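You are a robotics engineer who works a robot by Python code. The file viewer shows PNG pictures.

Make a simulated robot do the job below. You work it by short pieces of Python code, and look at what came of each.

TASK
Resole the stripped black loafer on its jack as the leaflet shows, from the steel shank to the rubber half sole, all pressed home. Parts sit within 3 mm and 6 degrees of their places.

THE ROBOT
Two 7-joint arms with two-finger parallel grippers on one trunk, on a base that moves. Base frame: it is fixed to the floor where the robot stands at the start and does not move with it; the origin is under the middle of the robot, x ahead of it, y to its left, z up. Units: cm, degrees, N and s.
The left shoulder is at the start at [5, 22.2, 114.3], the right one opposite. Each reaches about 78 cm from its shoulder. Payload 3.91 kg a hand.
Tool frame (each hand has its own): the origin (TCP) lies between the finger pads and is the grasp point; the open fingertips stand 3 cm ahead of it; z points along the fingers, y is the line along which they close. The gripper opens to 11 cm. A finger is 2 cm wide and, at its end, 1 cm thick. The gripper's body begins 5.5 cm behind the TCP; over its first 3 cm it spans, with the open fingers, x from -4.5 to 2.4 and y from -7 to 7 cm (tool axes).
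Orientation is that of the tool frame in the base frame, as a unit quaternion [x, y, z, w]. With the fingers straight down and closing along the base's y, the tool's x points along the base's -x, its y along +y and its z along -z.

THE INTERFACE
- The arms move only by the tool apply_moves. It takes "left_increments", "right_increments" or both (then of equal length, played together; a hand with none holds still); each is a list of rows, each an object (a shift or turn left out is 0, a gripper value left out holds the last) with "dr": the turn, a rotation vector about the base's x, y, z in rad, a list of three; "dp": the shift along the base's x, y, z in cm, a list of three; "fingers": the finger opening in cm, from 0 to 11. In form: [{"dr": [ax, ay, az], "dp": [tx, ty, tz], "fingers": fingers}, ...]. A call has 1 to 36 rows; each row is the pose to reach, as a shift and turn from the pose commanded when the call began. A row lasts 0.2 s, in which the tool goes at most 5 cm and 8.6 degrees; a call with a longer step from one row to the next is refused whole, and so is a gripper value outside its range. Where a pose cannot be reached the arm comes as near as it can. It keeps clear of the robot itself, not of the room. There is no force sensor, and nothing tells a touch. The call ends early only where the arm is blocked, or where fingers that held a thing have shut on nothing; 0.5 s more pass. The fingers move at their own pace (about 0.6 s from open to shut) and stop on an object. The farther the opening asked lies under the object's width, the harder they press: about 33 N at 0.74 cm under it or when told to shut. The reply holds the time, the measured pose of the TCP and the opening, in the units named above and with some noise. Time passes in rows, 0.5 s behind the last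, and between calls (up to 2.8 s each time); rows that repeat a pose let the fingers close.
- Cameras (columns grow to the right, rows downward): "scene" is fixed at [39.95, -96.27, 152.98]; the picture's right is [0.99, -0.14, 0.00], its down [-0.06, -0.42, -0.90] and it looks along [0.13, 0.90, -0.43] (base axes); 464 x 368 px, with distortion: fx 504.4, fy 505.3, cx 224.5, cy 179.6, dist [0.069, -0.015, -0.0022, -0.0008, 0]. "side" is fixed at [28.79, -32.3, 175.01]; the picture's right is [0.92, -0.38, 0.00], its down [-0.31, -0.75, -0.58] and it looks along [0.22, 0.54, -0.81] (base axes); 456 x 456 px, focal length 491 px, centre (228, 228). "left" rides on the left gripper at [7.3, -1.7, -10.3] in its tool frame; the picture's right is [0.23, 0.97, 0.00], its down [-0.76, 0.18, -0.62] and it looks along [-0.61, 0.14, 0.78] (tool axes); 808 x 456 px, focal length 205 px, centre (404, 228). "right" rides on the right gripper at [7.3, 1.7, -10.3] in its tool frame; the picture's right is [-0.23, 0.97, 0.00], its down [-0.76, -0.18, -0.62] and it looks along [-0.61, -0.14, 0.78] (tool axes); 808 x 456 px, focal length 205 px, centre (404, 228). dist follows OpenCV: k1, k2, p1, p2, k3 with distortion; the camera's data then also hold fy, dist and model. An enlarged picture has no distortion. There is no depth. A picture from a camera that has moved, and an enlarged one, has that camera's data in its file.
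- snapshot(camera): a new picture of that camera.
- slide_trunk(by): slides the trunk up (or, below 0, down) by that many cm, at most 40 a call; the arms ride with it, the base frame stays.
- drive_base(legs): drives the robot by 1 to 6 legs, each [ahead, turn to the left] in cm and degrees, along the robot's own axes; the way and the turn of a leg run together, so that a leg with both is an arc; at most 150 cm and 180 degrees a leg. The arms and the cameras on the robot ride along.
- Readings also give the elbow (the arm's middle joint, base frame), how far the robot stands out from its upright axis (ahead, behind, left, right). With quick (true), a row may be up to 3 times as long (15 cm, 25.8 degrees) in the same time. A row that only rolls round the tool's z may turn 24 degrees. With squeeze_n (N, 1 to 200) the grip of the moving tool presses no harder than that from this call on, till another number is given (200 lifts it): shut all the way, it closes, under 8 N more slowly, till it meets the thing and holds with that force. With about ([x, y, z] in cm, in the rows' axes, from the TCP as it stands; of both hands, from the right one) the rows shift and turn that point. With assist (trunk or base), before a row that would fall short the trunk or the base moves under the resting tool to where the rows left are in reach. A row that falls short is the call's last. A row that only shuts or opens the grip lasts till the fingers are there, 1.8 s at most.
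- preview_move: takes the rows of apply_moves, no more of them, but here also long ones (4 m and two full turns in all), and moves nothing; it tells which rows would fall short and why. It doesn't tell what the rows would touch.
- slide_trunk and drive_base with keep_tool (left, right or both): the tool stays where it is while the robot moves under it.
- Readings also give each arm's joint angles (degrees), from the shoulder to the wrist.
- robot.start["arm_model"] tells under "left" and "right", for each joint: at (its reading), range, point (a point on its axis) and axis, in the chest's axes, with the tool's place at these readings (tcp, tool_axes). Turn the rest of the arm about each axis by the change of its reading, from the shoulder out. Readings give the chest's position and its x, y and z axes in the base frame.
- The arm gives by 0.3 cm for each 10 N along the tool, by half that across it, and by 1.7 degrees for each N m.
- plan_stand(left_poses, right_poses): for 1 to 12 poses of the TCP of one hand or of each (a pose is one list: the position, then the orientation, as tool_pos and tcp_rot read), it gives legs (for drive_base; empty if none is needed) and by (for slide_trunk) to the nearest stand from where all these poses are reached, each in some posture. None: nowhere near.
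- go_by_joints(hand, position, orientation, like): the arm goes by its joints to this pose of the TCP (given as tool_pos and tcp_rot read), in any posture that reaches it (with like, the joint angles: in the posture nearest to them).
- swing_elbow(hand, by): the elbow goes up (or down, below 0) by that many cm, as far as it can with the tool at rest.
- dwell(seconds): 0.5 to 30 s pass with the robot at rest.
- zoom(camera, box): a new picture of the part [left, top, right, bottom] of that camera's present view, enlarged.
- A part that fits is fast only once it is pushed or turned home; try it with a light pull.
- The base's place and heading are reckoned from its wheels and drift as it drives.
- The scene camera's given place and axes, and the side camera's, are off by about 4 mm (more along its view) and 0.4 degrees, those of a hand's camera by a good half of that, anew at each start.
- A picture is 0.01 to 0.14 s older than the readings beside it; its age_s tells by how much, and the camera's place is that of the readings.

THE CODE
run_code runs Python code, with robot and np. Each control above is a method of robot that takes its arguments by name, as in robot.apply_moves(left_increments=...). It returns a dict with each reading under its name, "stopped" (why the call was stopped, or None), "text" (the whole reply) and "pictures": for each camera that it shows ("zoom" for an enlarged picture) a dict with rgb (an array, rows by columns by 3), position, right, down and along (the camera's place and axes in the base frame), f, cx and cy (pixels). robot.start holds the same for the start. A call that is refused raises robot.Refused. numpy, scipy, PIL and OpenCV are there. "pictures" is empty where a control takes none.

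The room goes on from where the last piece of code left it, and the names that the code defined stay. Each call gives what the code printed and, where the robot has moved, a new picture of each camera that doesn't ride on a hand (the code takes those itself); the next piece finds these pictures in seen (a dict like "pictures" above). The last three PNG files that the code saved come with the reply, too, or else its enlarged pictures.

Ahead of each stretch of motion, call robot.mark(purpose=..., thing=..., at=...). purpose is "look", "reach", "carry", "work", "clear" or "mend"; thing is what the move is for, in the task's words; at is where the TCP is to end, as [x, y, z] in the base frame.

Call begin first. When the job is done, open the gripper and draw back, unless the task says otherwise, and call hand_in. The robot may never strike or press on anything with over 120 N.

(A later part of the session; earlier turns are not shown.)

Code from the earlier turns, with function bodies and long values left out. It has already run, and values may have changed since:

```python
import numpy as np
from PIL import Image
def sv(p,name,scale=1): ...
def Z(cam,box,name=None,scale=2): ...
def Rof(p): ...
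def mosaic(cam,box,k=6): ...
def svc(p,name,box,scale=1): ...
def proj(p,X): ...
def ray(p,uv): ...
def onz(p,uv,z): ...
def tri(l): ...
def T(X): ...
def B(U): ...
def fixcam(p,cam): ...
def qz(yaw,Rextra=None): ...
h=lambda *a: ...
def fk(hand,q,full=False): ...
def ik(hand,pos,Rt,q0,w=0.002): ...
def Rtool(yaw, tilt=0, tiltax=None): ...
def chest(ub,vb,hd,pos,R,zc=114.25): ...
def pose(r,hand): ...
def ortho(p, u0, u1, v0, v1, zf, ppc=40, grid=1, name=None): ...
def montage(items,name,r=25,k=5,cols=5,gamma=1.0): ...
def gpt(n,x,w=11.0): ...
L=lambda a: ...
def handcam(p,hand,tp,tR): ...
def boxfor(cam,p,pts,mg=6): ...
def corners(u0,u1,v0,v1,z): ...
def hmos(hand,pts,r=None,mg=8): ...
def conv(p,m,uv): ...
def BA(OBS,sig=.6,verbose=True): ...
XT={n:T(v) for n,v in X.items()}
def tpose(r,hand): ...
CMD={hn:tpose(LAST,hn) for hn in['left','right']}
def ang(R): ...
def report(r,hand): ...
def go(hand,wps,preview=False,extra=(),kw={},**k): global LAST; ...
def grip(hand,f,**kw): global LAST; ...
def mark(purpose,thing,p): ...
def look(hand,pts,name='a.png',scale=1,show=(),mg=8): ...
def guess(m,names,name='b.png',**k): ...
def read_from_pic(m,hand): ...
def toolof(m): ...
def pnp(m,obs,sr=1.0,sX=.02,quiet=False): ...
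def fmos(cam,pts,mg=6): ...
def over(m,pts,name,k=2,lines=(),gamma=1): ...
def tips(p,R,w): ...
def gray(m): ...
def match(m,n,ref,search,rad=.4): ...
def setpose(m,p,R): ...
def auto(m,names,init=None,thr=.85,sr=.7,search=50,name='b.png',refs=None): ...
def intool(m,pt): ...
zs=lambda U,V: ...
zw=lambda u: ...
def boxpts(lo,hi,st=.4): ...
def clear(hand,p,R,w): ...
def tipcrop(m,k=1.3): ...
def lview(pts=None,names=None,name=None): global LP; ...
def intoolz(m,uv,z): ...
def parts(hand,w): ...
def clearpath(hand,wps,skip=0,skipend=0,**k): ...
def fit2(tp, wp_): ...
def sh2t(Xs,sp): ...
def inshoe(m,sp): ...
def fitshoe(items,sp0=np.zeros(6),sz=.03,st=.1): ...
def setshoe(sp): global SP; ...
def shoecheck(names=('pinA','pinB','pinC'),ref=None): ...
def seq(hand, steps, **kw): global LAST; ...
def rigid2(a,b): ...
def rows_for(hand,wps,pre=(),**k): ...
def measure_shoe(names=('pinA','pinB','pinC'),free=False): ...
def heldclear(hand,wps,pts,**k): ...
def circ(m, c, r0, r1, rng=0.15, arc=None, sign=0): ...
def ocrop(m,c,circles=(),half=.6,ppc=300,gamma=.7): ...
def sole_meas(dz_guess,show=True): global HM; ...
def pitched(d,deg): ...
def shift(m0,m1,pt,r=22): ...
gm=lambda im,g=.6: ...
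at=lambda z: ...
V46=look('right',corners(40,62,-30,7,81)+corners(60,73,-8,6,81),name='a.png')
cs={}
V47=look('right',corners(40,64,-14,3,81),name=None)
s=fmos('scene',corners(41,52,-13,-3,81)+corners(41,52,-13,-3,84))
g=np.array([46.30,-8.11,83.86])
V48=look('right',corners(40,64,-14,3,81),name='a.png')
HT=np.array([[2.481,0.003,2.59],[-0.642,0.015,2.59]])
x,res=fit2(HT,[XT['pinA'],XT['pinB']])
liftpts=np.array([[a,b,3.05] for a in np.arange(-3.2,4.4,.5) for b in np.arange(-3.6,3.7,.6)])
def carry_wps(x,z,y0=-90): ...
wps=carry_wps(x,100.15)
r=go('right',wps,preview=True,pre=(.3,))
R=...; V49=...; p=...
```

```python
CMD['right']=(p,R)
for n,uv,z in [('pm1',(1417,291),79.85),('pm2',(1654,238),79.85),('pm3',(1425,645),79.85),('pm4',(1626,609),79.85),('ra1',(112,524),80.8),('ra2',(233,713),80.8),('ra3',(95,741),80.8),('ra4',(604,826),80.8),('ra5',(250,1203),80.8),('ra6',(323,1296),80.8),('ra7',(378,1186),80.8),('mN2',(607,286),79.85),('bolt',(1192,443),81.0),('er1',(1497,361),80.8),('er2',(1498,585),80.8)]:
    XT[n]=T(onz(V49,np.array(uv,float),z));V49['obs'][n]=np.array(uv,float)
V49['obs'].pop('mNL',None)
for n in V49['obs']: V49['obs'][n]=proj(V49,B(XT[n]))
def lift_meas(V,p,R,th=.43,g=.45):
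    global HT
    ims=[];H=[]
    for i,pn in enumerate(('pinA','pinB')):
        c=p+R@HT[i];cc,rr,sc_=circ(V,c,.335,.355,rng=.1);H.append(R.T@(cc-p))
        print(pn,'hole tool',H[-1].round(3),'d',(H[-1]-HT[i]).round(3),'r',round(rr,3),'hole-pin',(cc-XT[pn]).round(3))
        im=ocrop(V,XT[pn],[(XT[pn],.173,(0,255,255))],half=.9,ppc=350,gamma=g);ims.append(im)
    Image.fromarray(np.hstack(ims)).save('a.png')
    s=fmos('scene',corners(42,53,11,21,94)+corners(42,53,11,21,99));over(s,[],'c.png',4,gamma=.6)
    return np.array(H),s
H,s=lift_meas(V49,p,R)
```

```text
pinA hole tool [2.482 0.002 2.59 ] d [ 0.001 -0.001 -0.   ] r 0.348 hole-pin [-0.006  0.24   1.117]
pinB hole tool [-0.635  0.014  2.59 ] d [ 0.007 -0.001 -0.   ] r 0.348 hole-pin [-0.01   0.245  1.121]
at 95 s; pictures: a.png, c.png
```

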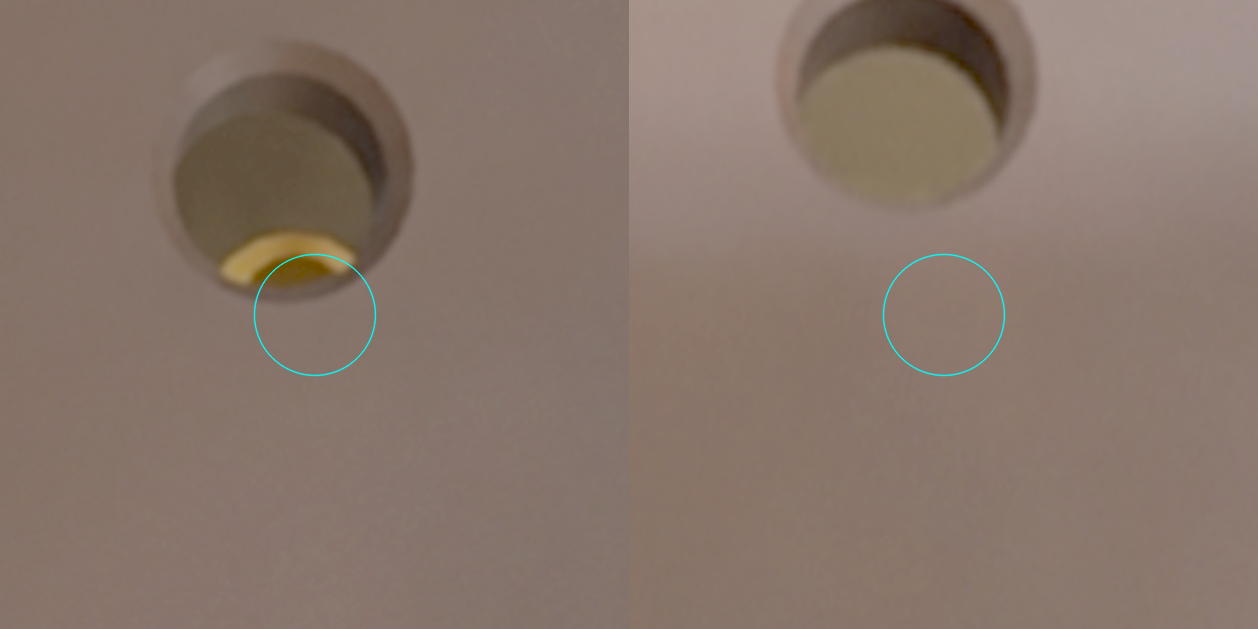

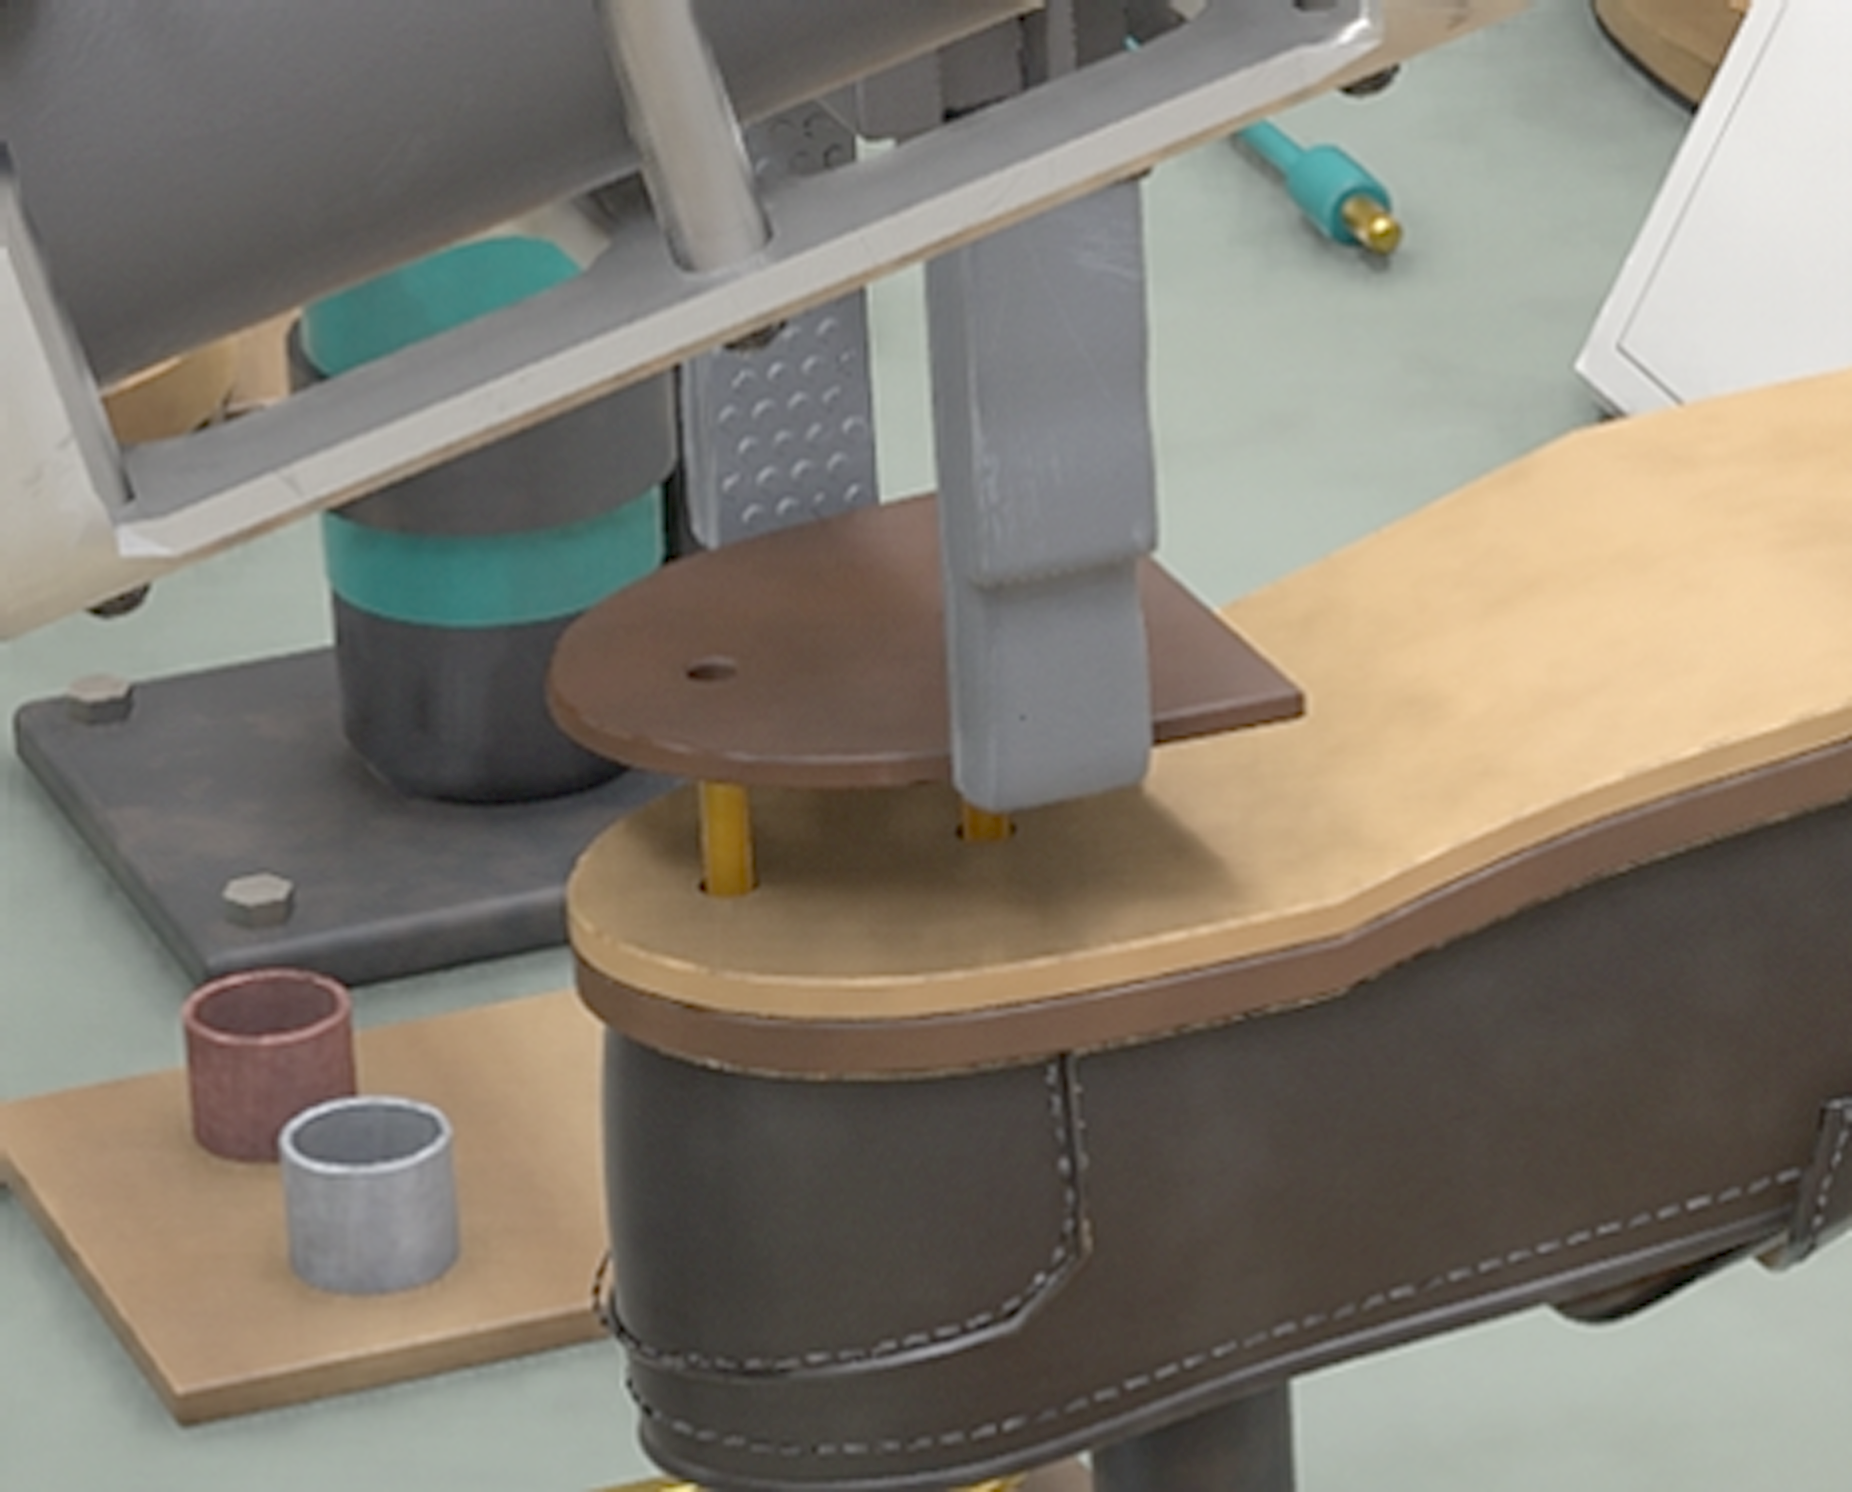

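```python
for n in ('pinA','pinB'): XT[n]=XT[n]+[0,.06,0]
go('right',[(p+[0.005,-.19,-.55],R,None)],v=1.2)
def heelview(init=None,refs=None):
    V=look('right',corners(42,52,11,21,97)+corners(42,66,-6,30,81),name=None)
    p,R=auto(V,[n for n in V49['obs'] if n not in GONE],refs=refs or [V49],search=40,sr=.3,name=None,init=init)
    return V,p,R
GONE=set()
V50,p,R=heelview()
H,s=lift_meas(V50,p,R)
```

```text
t 95.7 read [ 47.4   16.09 100.16] [ 1.94 -0.13  0.1 ] cmd [47.61 16.18 99.71] [ 1.99 -0.03  0.01] w 7.01 q [103.   6. -94.  99. -78.  85. -89.] elbow [ 47. -13. 121.] chest 114.43  
(1252, 1787, 3)
{'r1': [-0.0, 0.1], 'r2': [-0.0, 0.1], 'rF': [-0.1, 0.2], 'rN': [-0.1, 0.1], 'eH': [0.1, 0.3], 'eN': [0.0, -0.1], 'eF': [-0.1, 0.1], 'uNB': [-0.4, -0.6], 'pm1': [-0.2, 0.2], 'pm2': [0.1, -0.2], 'pm3': [-0.4, 0.1], 'pm4': [0.1, 0.3], 'ra1': [0.1, 0.1], 'ra2': [0.1, 0.0], 'ra3': [-0.1, 0.0], 'ra4': [-0.0, 0.2], 'ra5': [0.2, -0.1], 'ra7': [-0.2, 0.2], 'mN2': [0.2, -0.0], 'bolt': [0.9, -1.0], 'er1': [-0.2, -0.4], 'er2': [0.0, 0.1]}
PnP [47.645 16.1   99.755] [ 1.88 -0.09  0.07] tip [47.649 16.104 96.755] | read [ 47.42  16.1  100.15] [ 1.96 -0.19  0.19] | diff [ 0.23 -0.   -0.4 ] | vs cmd [ 0.03 -0.08  0.04]
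pinA hole tool [2.485 0.002 2.59 ] d [ 0.004 -0.001 -0.   ] r 0.348 hole-pin [ 0.03  -0.079  0.606]
pinB hole tool [-0.641  0.008  2.59 ] d [ 0.001 -0.007 -0.   ] r 0.342 hole-pin [ 0.035 -0.086  0.613]
at 96 s; pictures: scene, side, a.png, c.png
```

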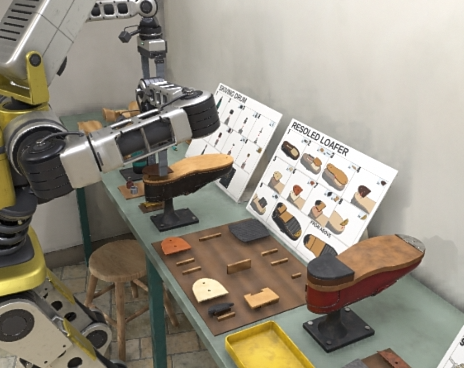

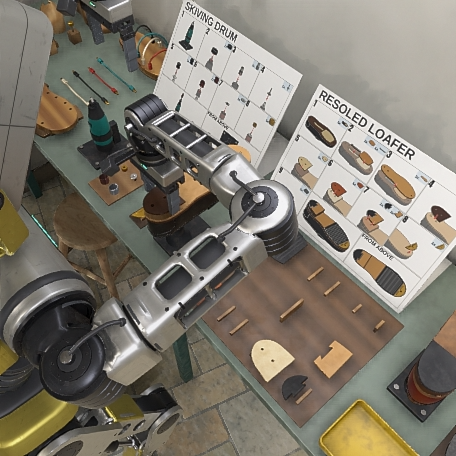

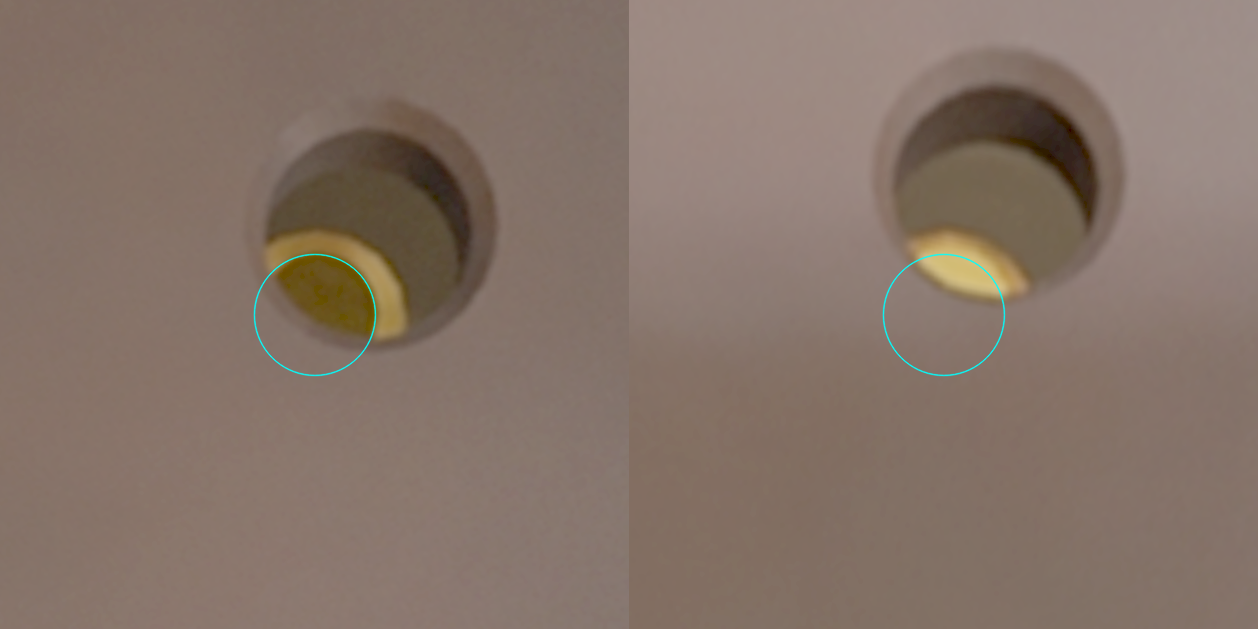

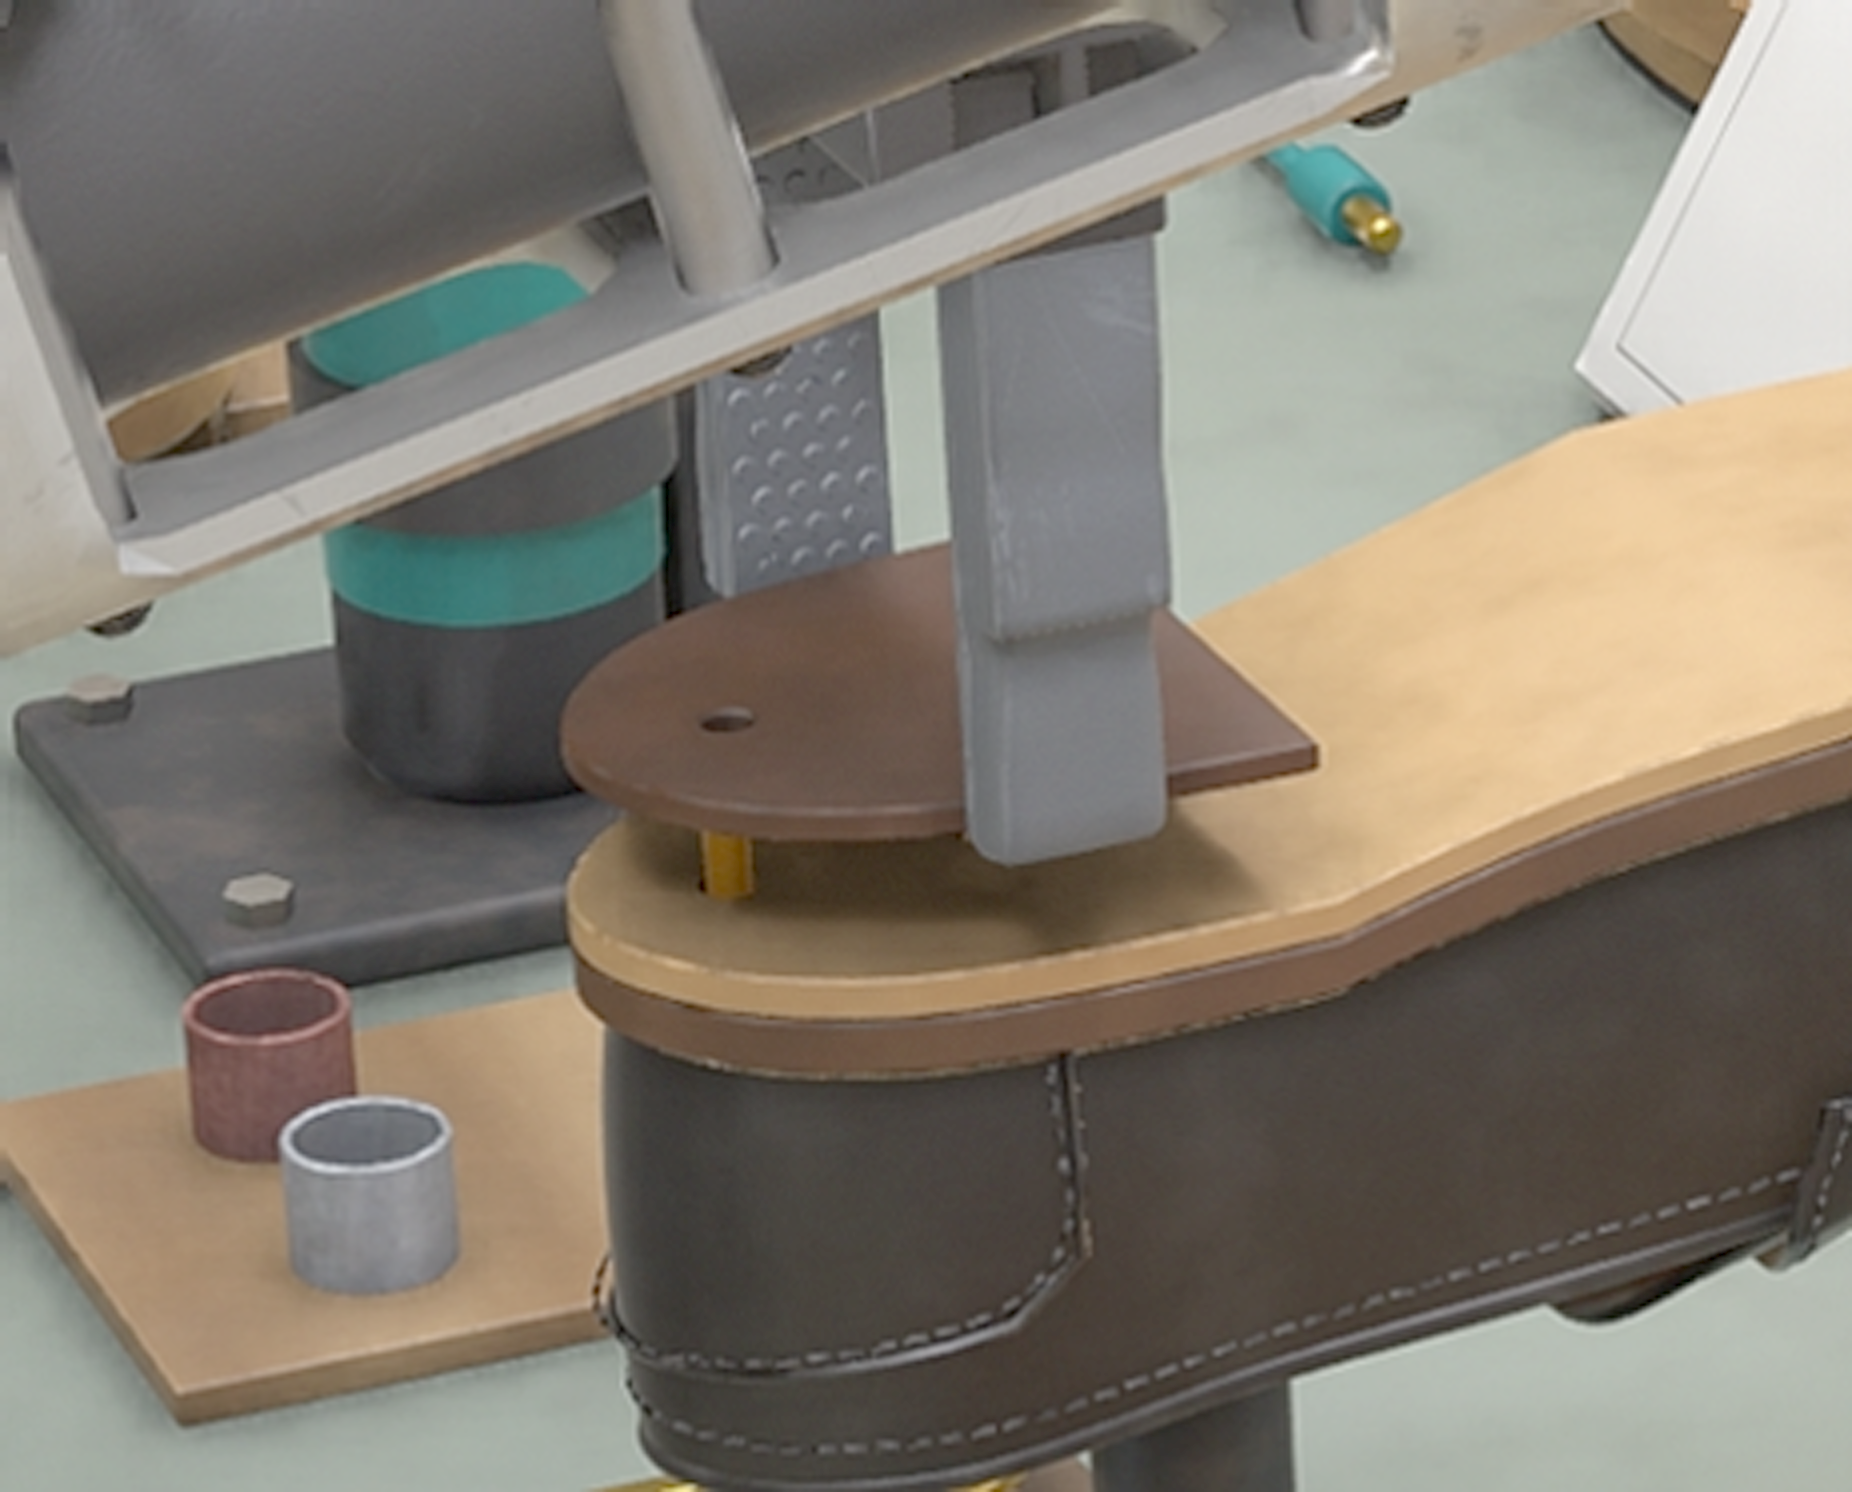

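```python
CMD['right']=(p,R)
seq('right',[(p+[-.03,.075,-.08],None)])
V51,p,R=heelview()
H,s=lift_meas(V51,p,R)
```

```text
t 96.5 read [47.4  16.2  99.87] [ 1.81 -0.13  0.1 ] cmd [47.61 16.17 99.67] [ 1.88 -0.09  0.07] w 7.01 q [104.   6. -95.  99. -77.  84. -89.] elbow [ 47. -13. 121.] chest 114.33  
(1260, 1799, 3)
{'r1': [0.1, 0.0], 'r2': [0.0, -0.1], 'rF': [0.0, 0.0], 'rN': [0.0, 0.6], 'eH': [-0.1, 0.1], 'eN': [0.0, -0.1], 'eF': [-0.0, -0.0], 'uNB': [-0.1, -0.2], 'pm1': [-0.1, 0.0], 'pm2': [0.1, -0.1], 'pm3': [-0.4, 0.1], 'pm4': [0.2, 0.3], 'ra1': [0.0, 0.3], 'ra2': [0.1, -0.0], 'ra3': [0.1, -0.1], 'ra4': [-0.4, -0.2], 'ra5': [-0.1, 0.1], 'ra7': [-0.1, -0.0], 'mN2': [0.1, -0.2], 'bolt': [0.5, -0.4], 'er1': [-0.1, -0.1], 'er2': [-0.1, 0.1]}
PnP [47.606 16.173 99.684] [ 1.87 -0.05  0.1 ] tip [47.608 16.178 96.684] | read [ 47.37  16.32 100.18] [ 1.94 -0.06  0.19] | diff [ 0.23 -0.14 -0.5 ] | vs cmd [-0.01 -0.    0.01]
pinA hole tool [2.485 0.002 2.59 ] d [ 0.004 -0.001 -0.   ] r 0.345 hole-pin [-0.011 -0.004  0.536]
pinB hole tool [-0.644  0.011  2.59 ] d [-0.002 -0.004 -0.   ] r 0.339 hole-pin [-0.003 -0.008  0.541]
at 96 s; pictures: scene, side, a.png, c.png
```

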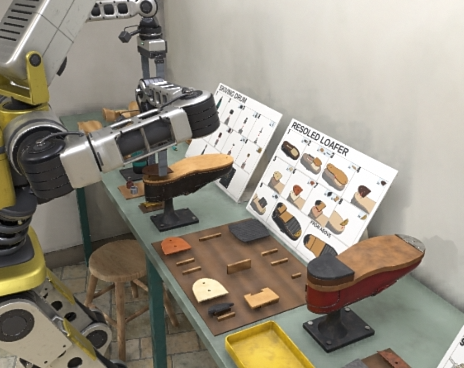

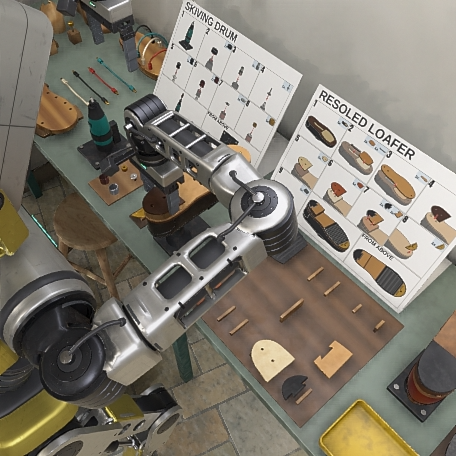

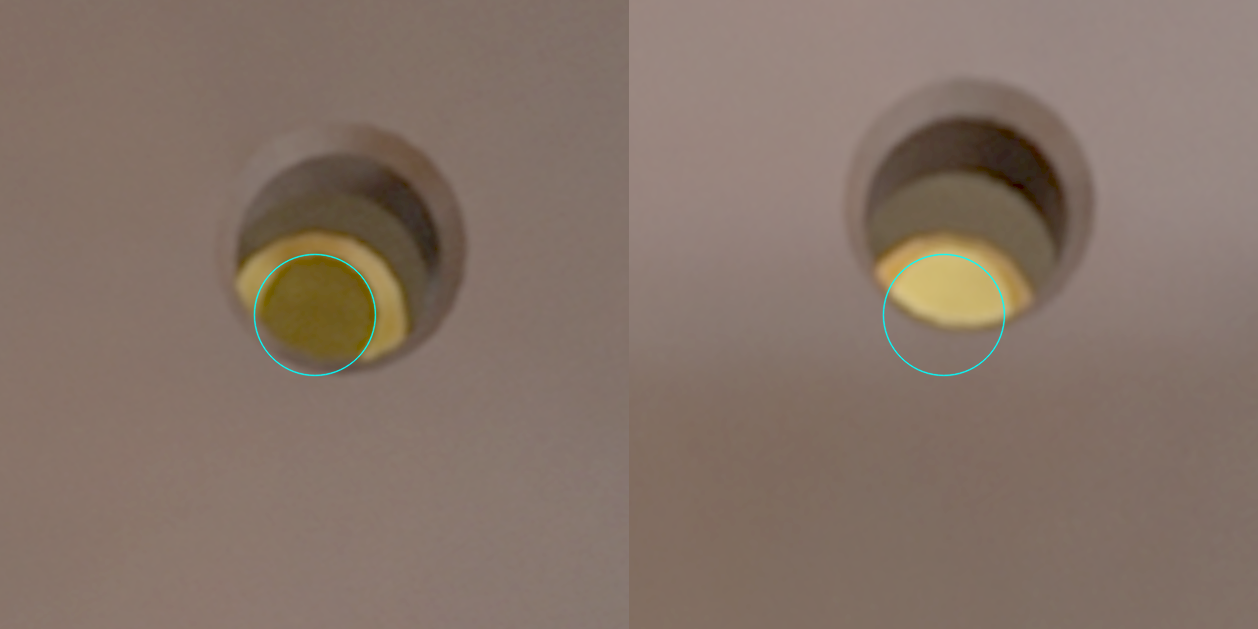

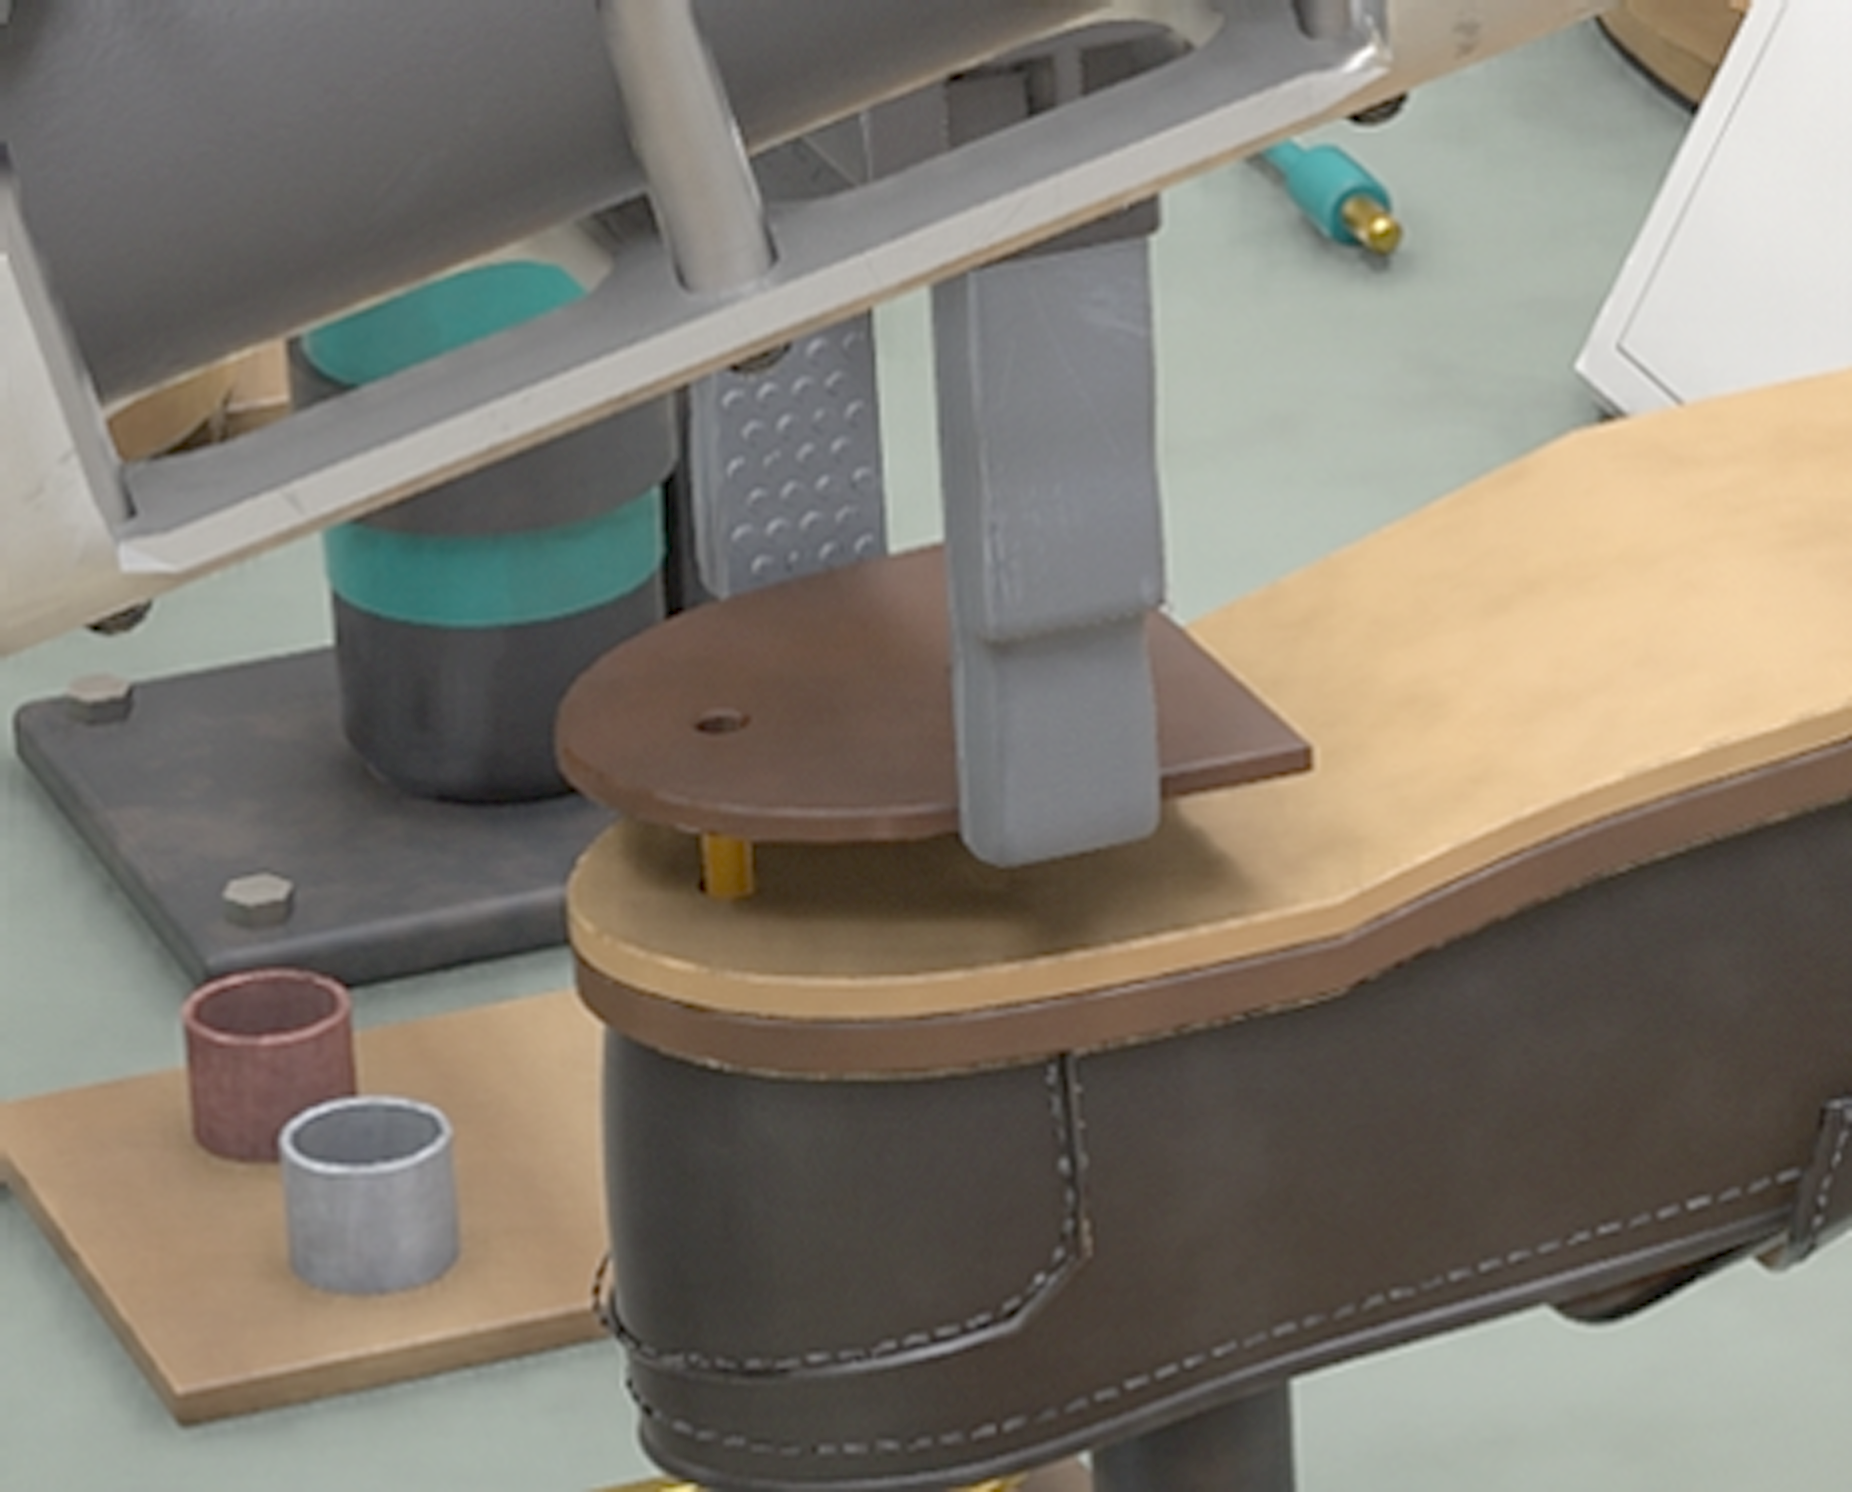

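```python
CMD['right']=(p,R)
seq('right',[(p+[.003,0,-.12],None),(p+[.003,0,-.28],None),(p+[.003,0,-.5],None)])
V52,p,R=heelview()
H,s=lift_meas(V52,p,R)
```

```text
t 97.4 read [47.36 16.29 99.62] [ 1.94 -0.13  0.1 ] cmd [47.61 16.17 99.18] [ 1.87 -0.05  0.1 ] w 7.01 q [103.   6. -95.  99. -78.  84. -89.] elbow [ 47. -13. 121.] chest 114.33  
(1260, 1811, 3)
{'r1': [0.1, 0.1], 'r2': [-0.0, -0.1], 'rF': [0.1, 0.0], 'rN': [-0.3, -0.1], 'eH': [0.1, 0.1], 'eN': [0.1, 0.1], 'eF': [-0.1, -0.1], 'uNB': [0.1, -0.2], 'pm1': [-0.2, -0.0], 'pm2': [0.1, -0.2], 'pm3': [-0.3, 0.1], 'pm4': [0.1, 0.3], 'ra1': [0.1, 0.1], 'ra2': [0.0, 0.0], 'ra3': [0.1, 0.0], 'ra4': [-0.3, -0.3], 'ra5': [0.1, -0.0], 'ra7': [-0.2, 0.2], 'mN2': [0.1, -0.0], 'bolt': [0.2, 0.3], 'er1': [-0.2, -0.3], 'er2': [0.0, -0.1]}
PnP [47.63  16.187 99.235] [ 1.87 -0.09  0.09] tip [47.634 16.191 96.235] | read [47.34 16.27 99.63] [ 1.94 -0.07  0.15] | diff [ 0.29 -0.08 -0.39] | vs cmd [0.02 0.01 0.05]
pinA hole tool [2.485 0.002 2.59 ] d [ 0.004 -0.001 -0.   ] r 0.348 hole-pin [0.015 0.009 0.086]
pinB hole tool [-0.644  0.011  2.59 ] d [-0.002 -0.004 -0.   ] r 0.342 hole-pin [0.023 0.005 0.093]
at 97 s; pictures: scene, side, a.png, c.png
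```

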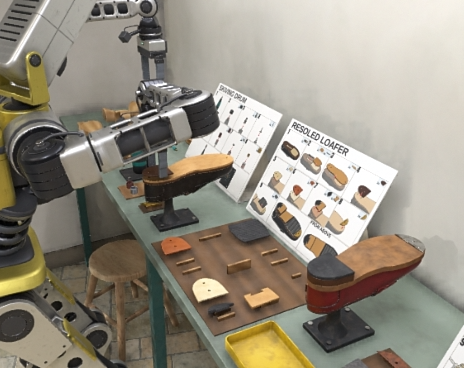

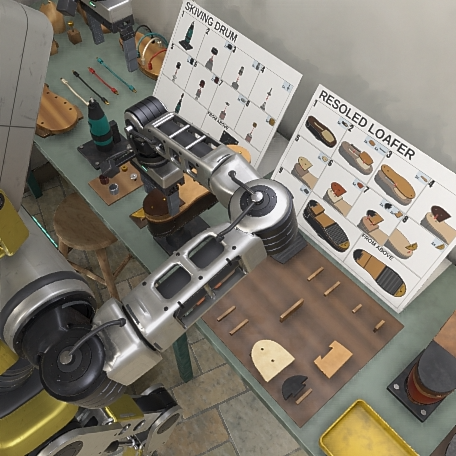

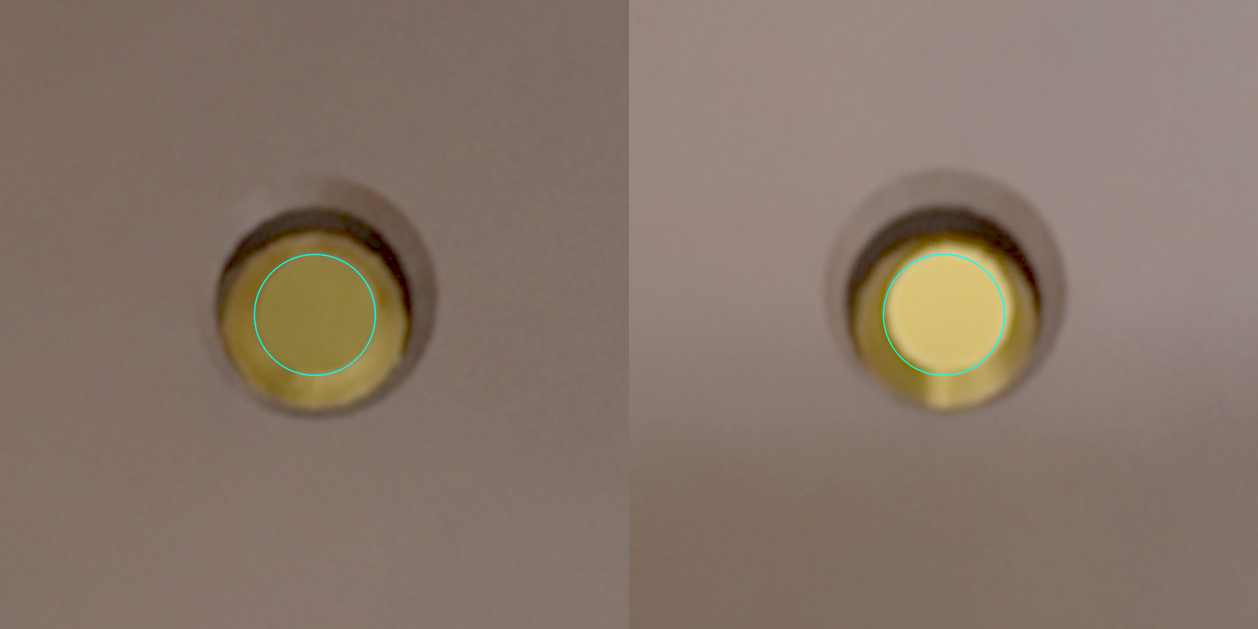

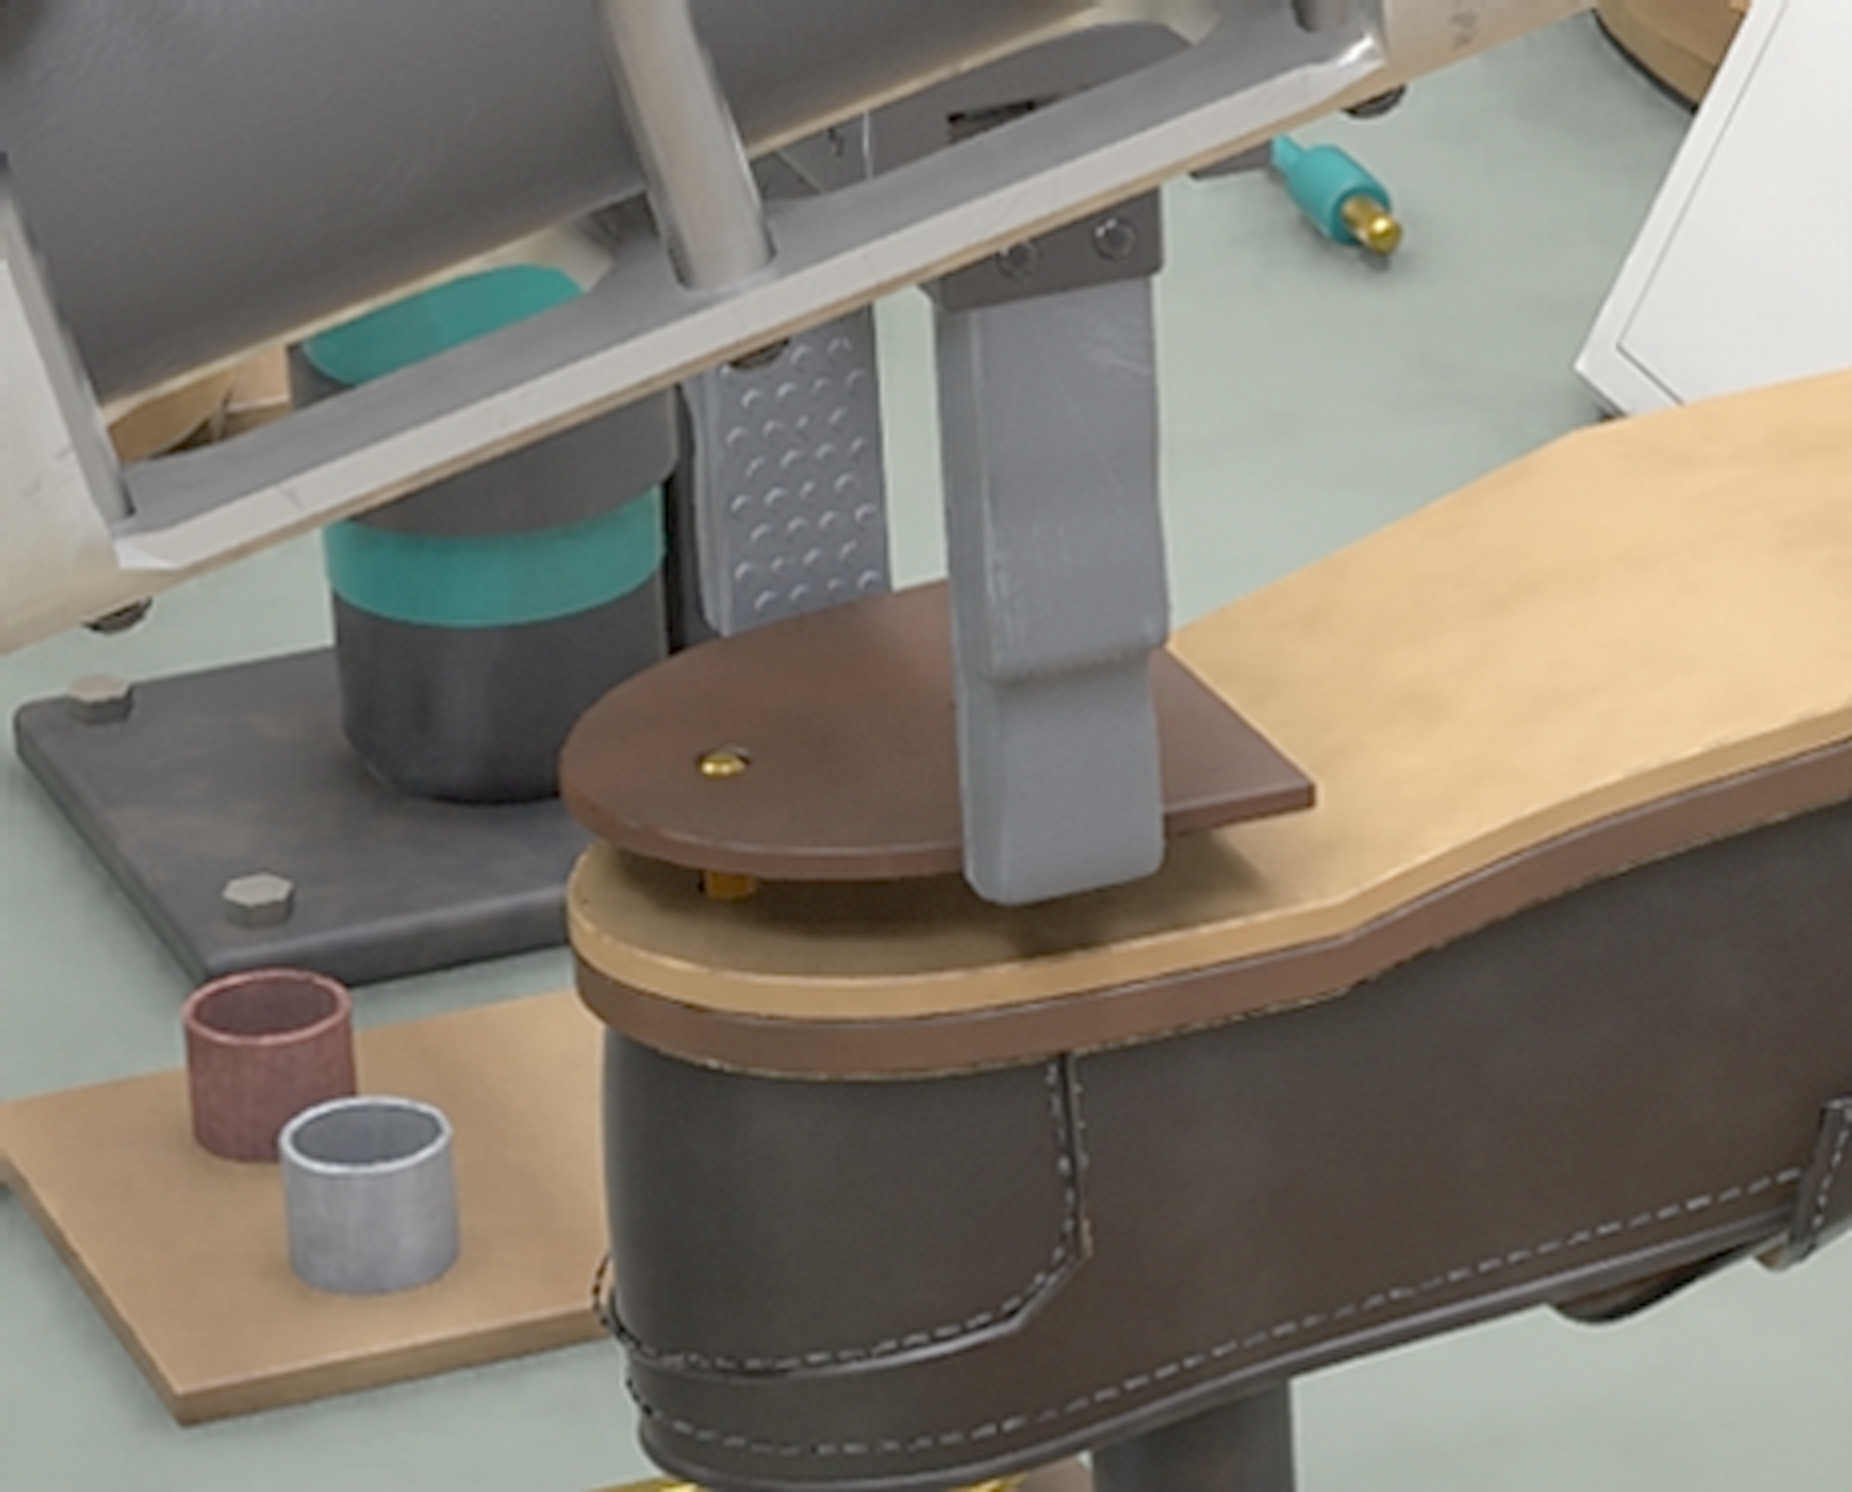

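```python
CMD['right']=(p,R);q=p.copy()
at=lambda z,du=-.04:np.array([q[0]+du,q[1],z])
seq('right',[(at(98.95,-.02),None),(at(98.55,-.03),None),(at(98.2),None),(at(97.95),None),(at(97.65),None),(at(97.35),None)],squeeze_n=16)
V53,p,R=heelview(init=(at(98.0),R))
H,s=lift_meas(V53,p,R);over(s,[],'b.png',3,gamma=.6)
zs=p[2]
mark('work','dark brown heel lift',at(zs+.25))
seq('right',[(at(zs-.35),None),(at(zs-.03),None)])
seq('right',[(at(zs+.03),None),(at(zs+.15),None),(at(zs+.3),None)],squeeze_n=1)
V54,p,R=heelview()
H,s=lift_meas(V54,p,R)
```

```text
t 99.0 read [47.27 16.22 98.41] [ 1.94 -0.44 -0.18] cmd [47.59 16.19 97.35] [ 1.87 -0.09  0.09] w 7.01 q [102.   6. -96. 100. -79.  83. -88.] elbow [ 47. -12. 121.] chest 114.36  
(1302, 1881, 3)
{'r1': [0.3, -0.0], 'r2': [-0.1, 0.3], 'rF': [0.0, 0.2], 'rN': [-0.2, -0.0], 'eH': [0.1, -0.0], 'eN': [0.3, 0.1], 'eF': [-0.3, -0.6], 'uNB': [-0.4, -0.6], 'pm1': [-0.0, 0.1], 'pm2': [0.3, -0.2], 'pm3': [-0.1, 0.0], 'pm4': [0.4, 0.2], 'ra1': [0.0, 0.1], 'ra2': [0.1, -0.1], 'ra3': [0.2, -0.1], 'ra4': [-0.2, -0.1], 'ra5': [-0.2, 0.1], 'ra7': [0.0, -0.0], 'mN2': [0.2, 0.1], 'bolt': [-0.2, 0.8], 'er1': [-0.2, -0.2], 'er2': [-0.1, -0.0]}
PnP [47.525 16.145 97.975] [ 1.87 -0.55 -0.19] tip [47.554 16.135 94.975] | read [47.2  16.1  98.55] [ 1.85 -0.61 -0.18] | diff [ 0.33  0.05 -0.58] | vs cmd [-0.06 -0.04  0.63]
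pinA hole tool [ 2.444 -0.014  2.59 ] d [-0.037 -0.017  0.   ] r 0.348 hole-pin [-0.026 -0.06  -1.193]
pinB hole tool [-0.68   0.001  2.59 ] d [-0.038 -0.014  0.   ] r 0.348 hole-pin [-0.025 -0.058 -1.162]
t 99.6 read [47.27 16.22 98.42] [ 2.05 -0.32 -0.16] cmd [47.59 16.19 97.95] [ 1.87 -0.09  0.09] w 7.01 q [102.   6. -96. 100. -79.  83. -88.] elbow [ 47. -12. 121.] chest 114.24  
t 100.7 read [47.2  16.28 98.51] [ 2.05 -0.16  0.32] cmd [47.59 16.19 98.28] [ 1.87 -0.09  0.09] w 7.04 q [102.   6. -96. 100. -79.  83. -89.] elbow [ 47. -13. 121.] chest 114.26  
(1289, 1868, 3)
{'r1': [0.2, 0.0], 'r2': [0.0, 0.1], 'rF': [0.2, 0.1], 'rN': [-0.3, 0.2], 'eH': [0.0, 0.1], 'eN': [0.1, -0.1], 'eF': [-0.2, -0.3], 'uNB': [0.2, -0.4], 'pm1': [0.0, 0.2], 'pm2': [0.1, -0.3], 'pm3': [-0.3, 0.1], 'pm4': [0.3, 0.4], 'ra1': [0.1, -0.0], 'ra2': [0.1, -0.1], 'ra3': [0.2, -0.1], 'ra4': [-0.3, -0.2], 'ra5': [-0.2, 0.0], 'ra7': [-0.2, 0.3], 'mN2': [0.1, -0.0], 'bolt': [-0.3, 0.9], 'er1': [0.0, -0.6], 'er2': [-0.0, 0.0]}
PnP [47.542 16.18  98.107] [ 1.87  0.02 -0.03] tip [47.541 16.178 95.107] | read [47.27 16.31 98.61] [ 1.98 -0.13  0.31] | diff [ 0.27 -0.13 -0.5 ] | vs cmd [-0.05 -0.01 -0.17]
pinA hole tool [ 2.461 -0.008  2.59 ] d [-0.02  -0.011 -0.   ] r 0.342 hole-pin [-0.054 -0.013 -1.037]
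pinB hole tool [-0.683  0.001  2.59 ] d [-0.041 -0.014 -0.   ] r 0.348 hole-pin [-0.031 -0.017 -1.036]
at 101 s; pictures: scene, side, b.png, a.png, c.png
```

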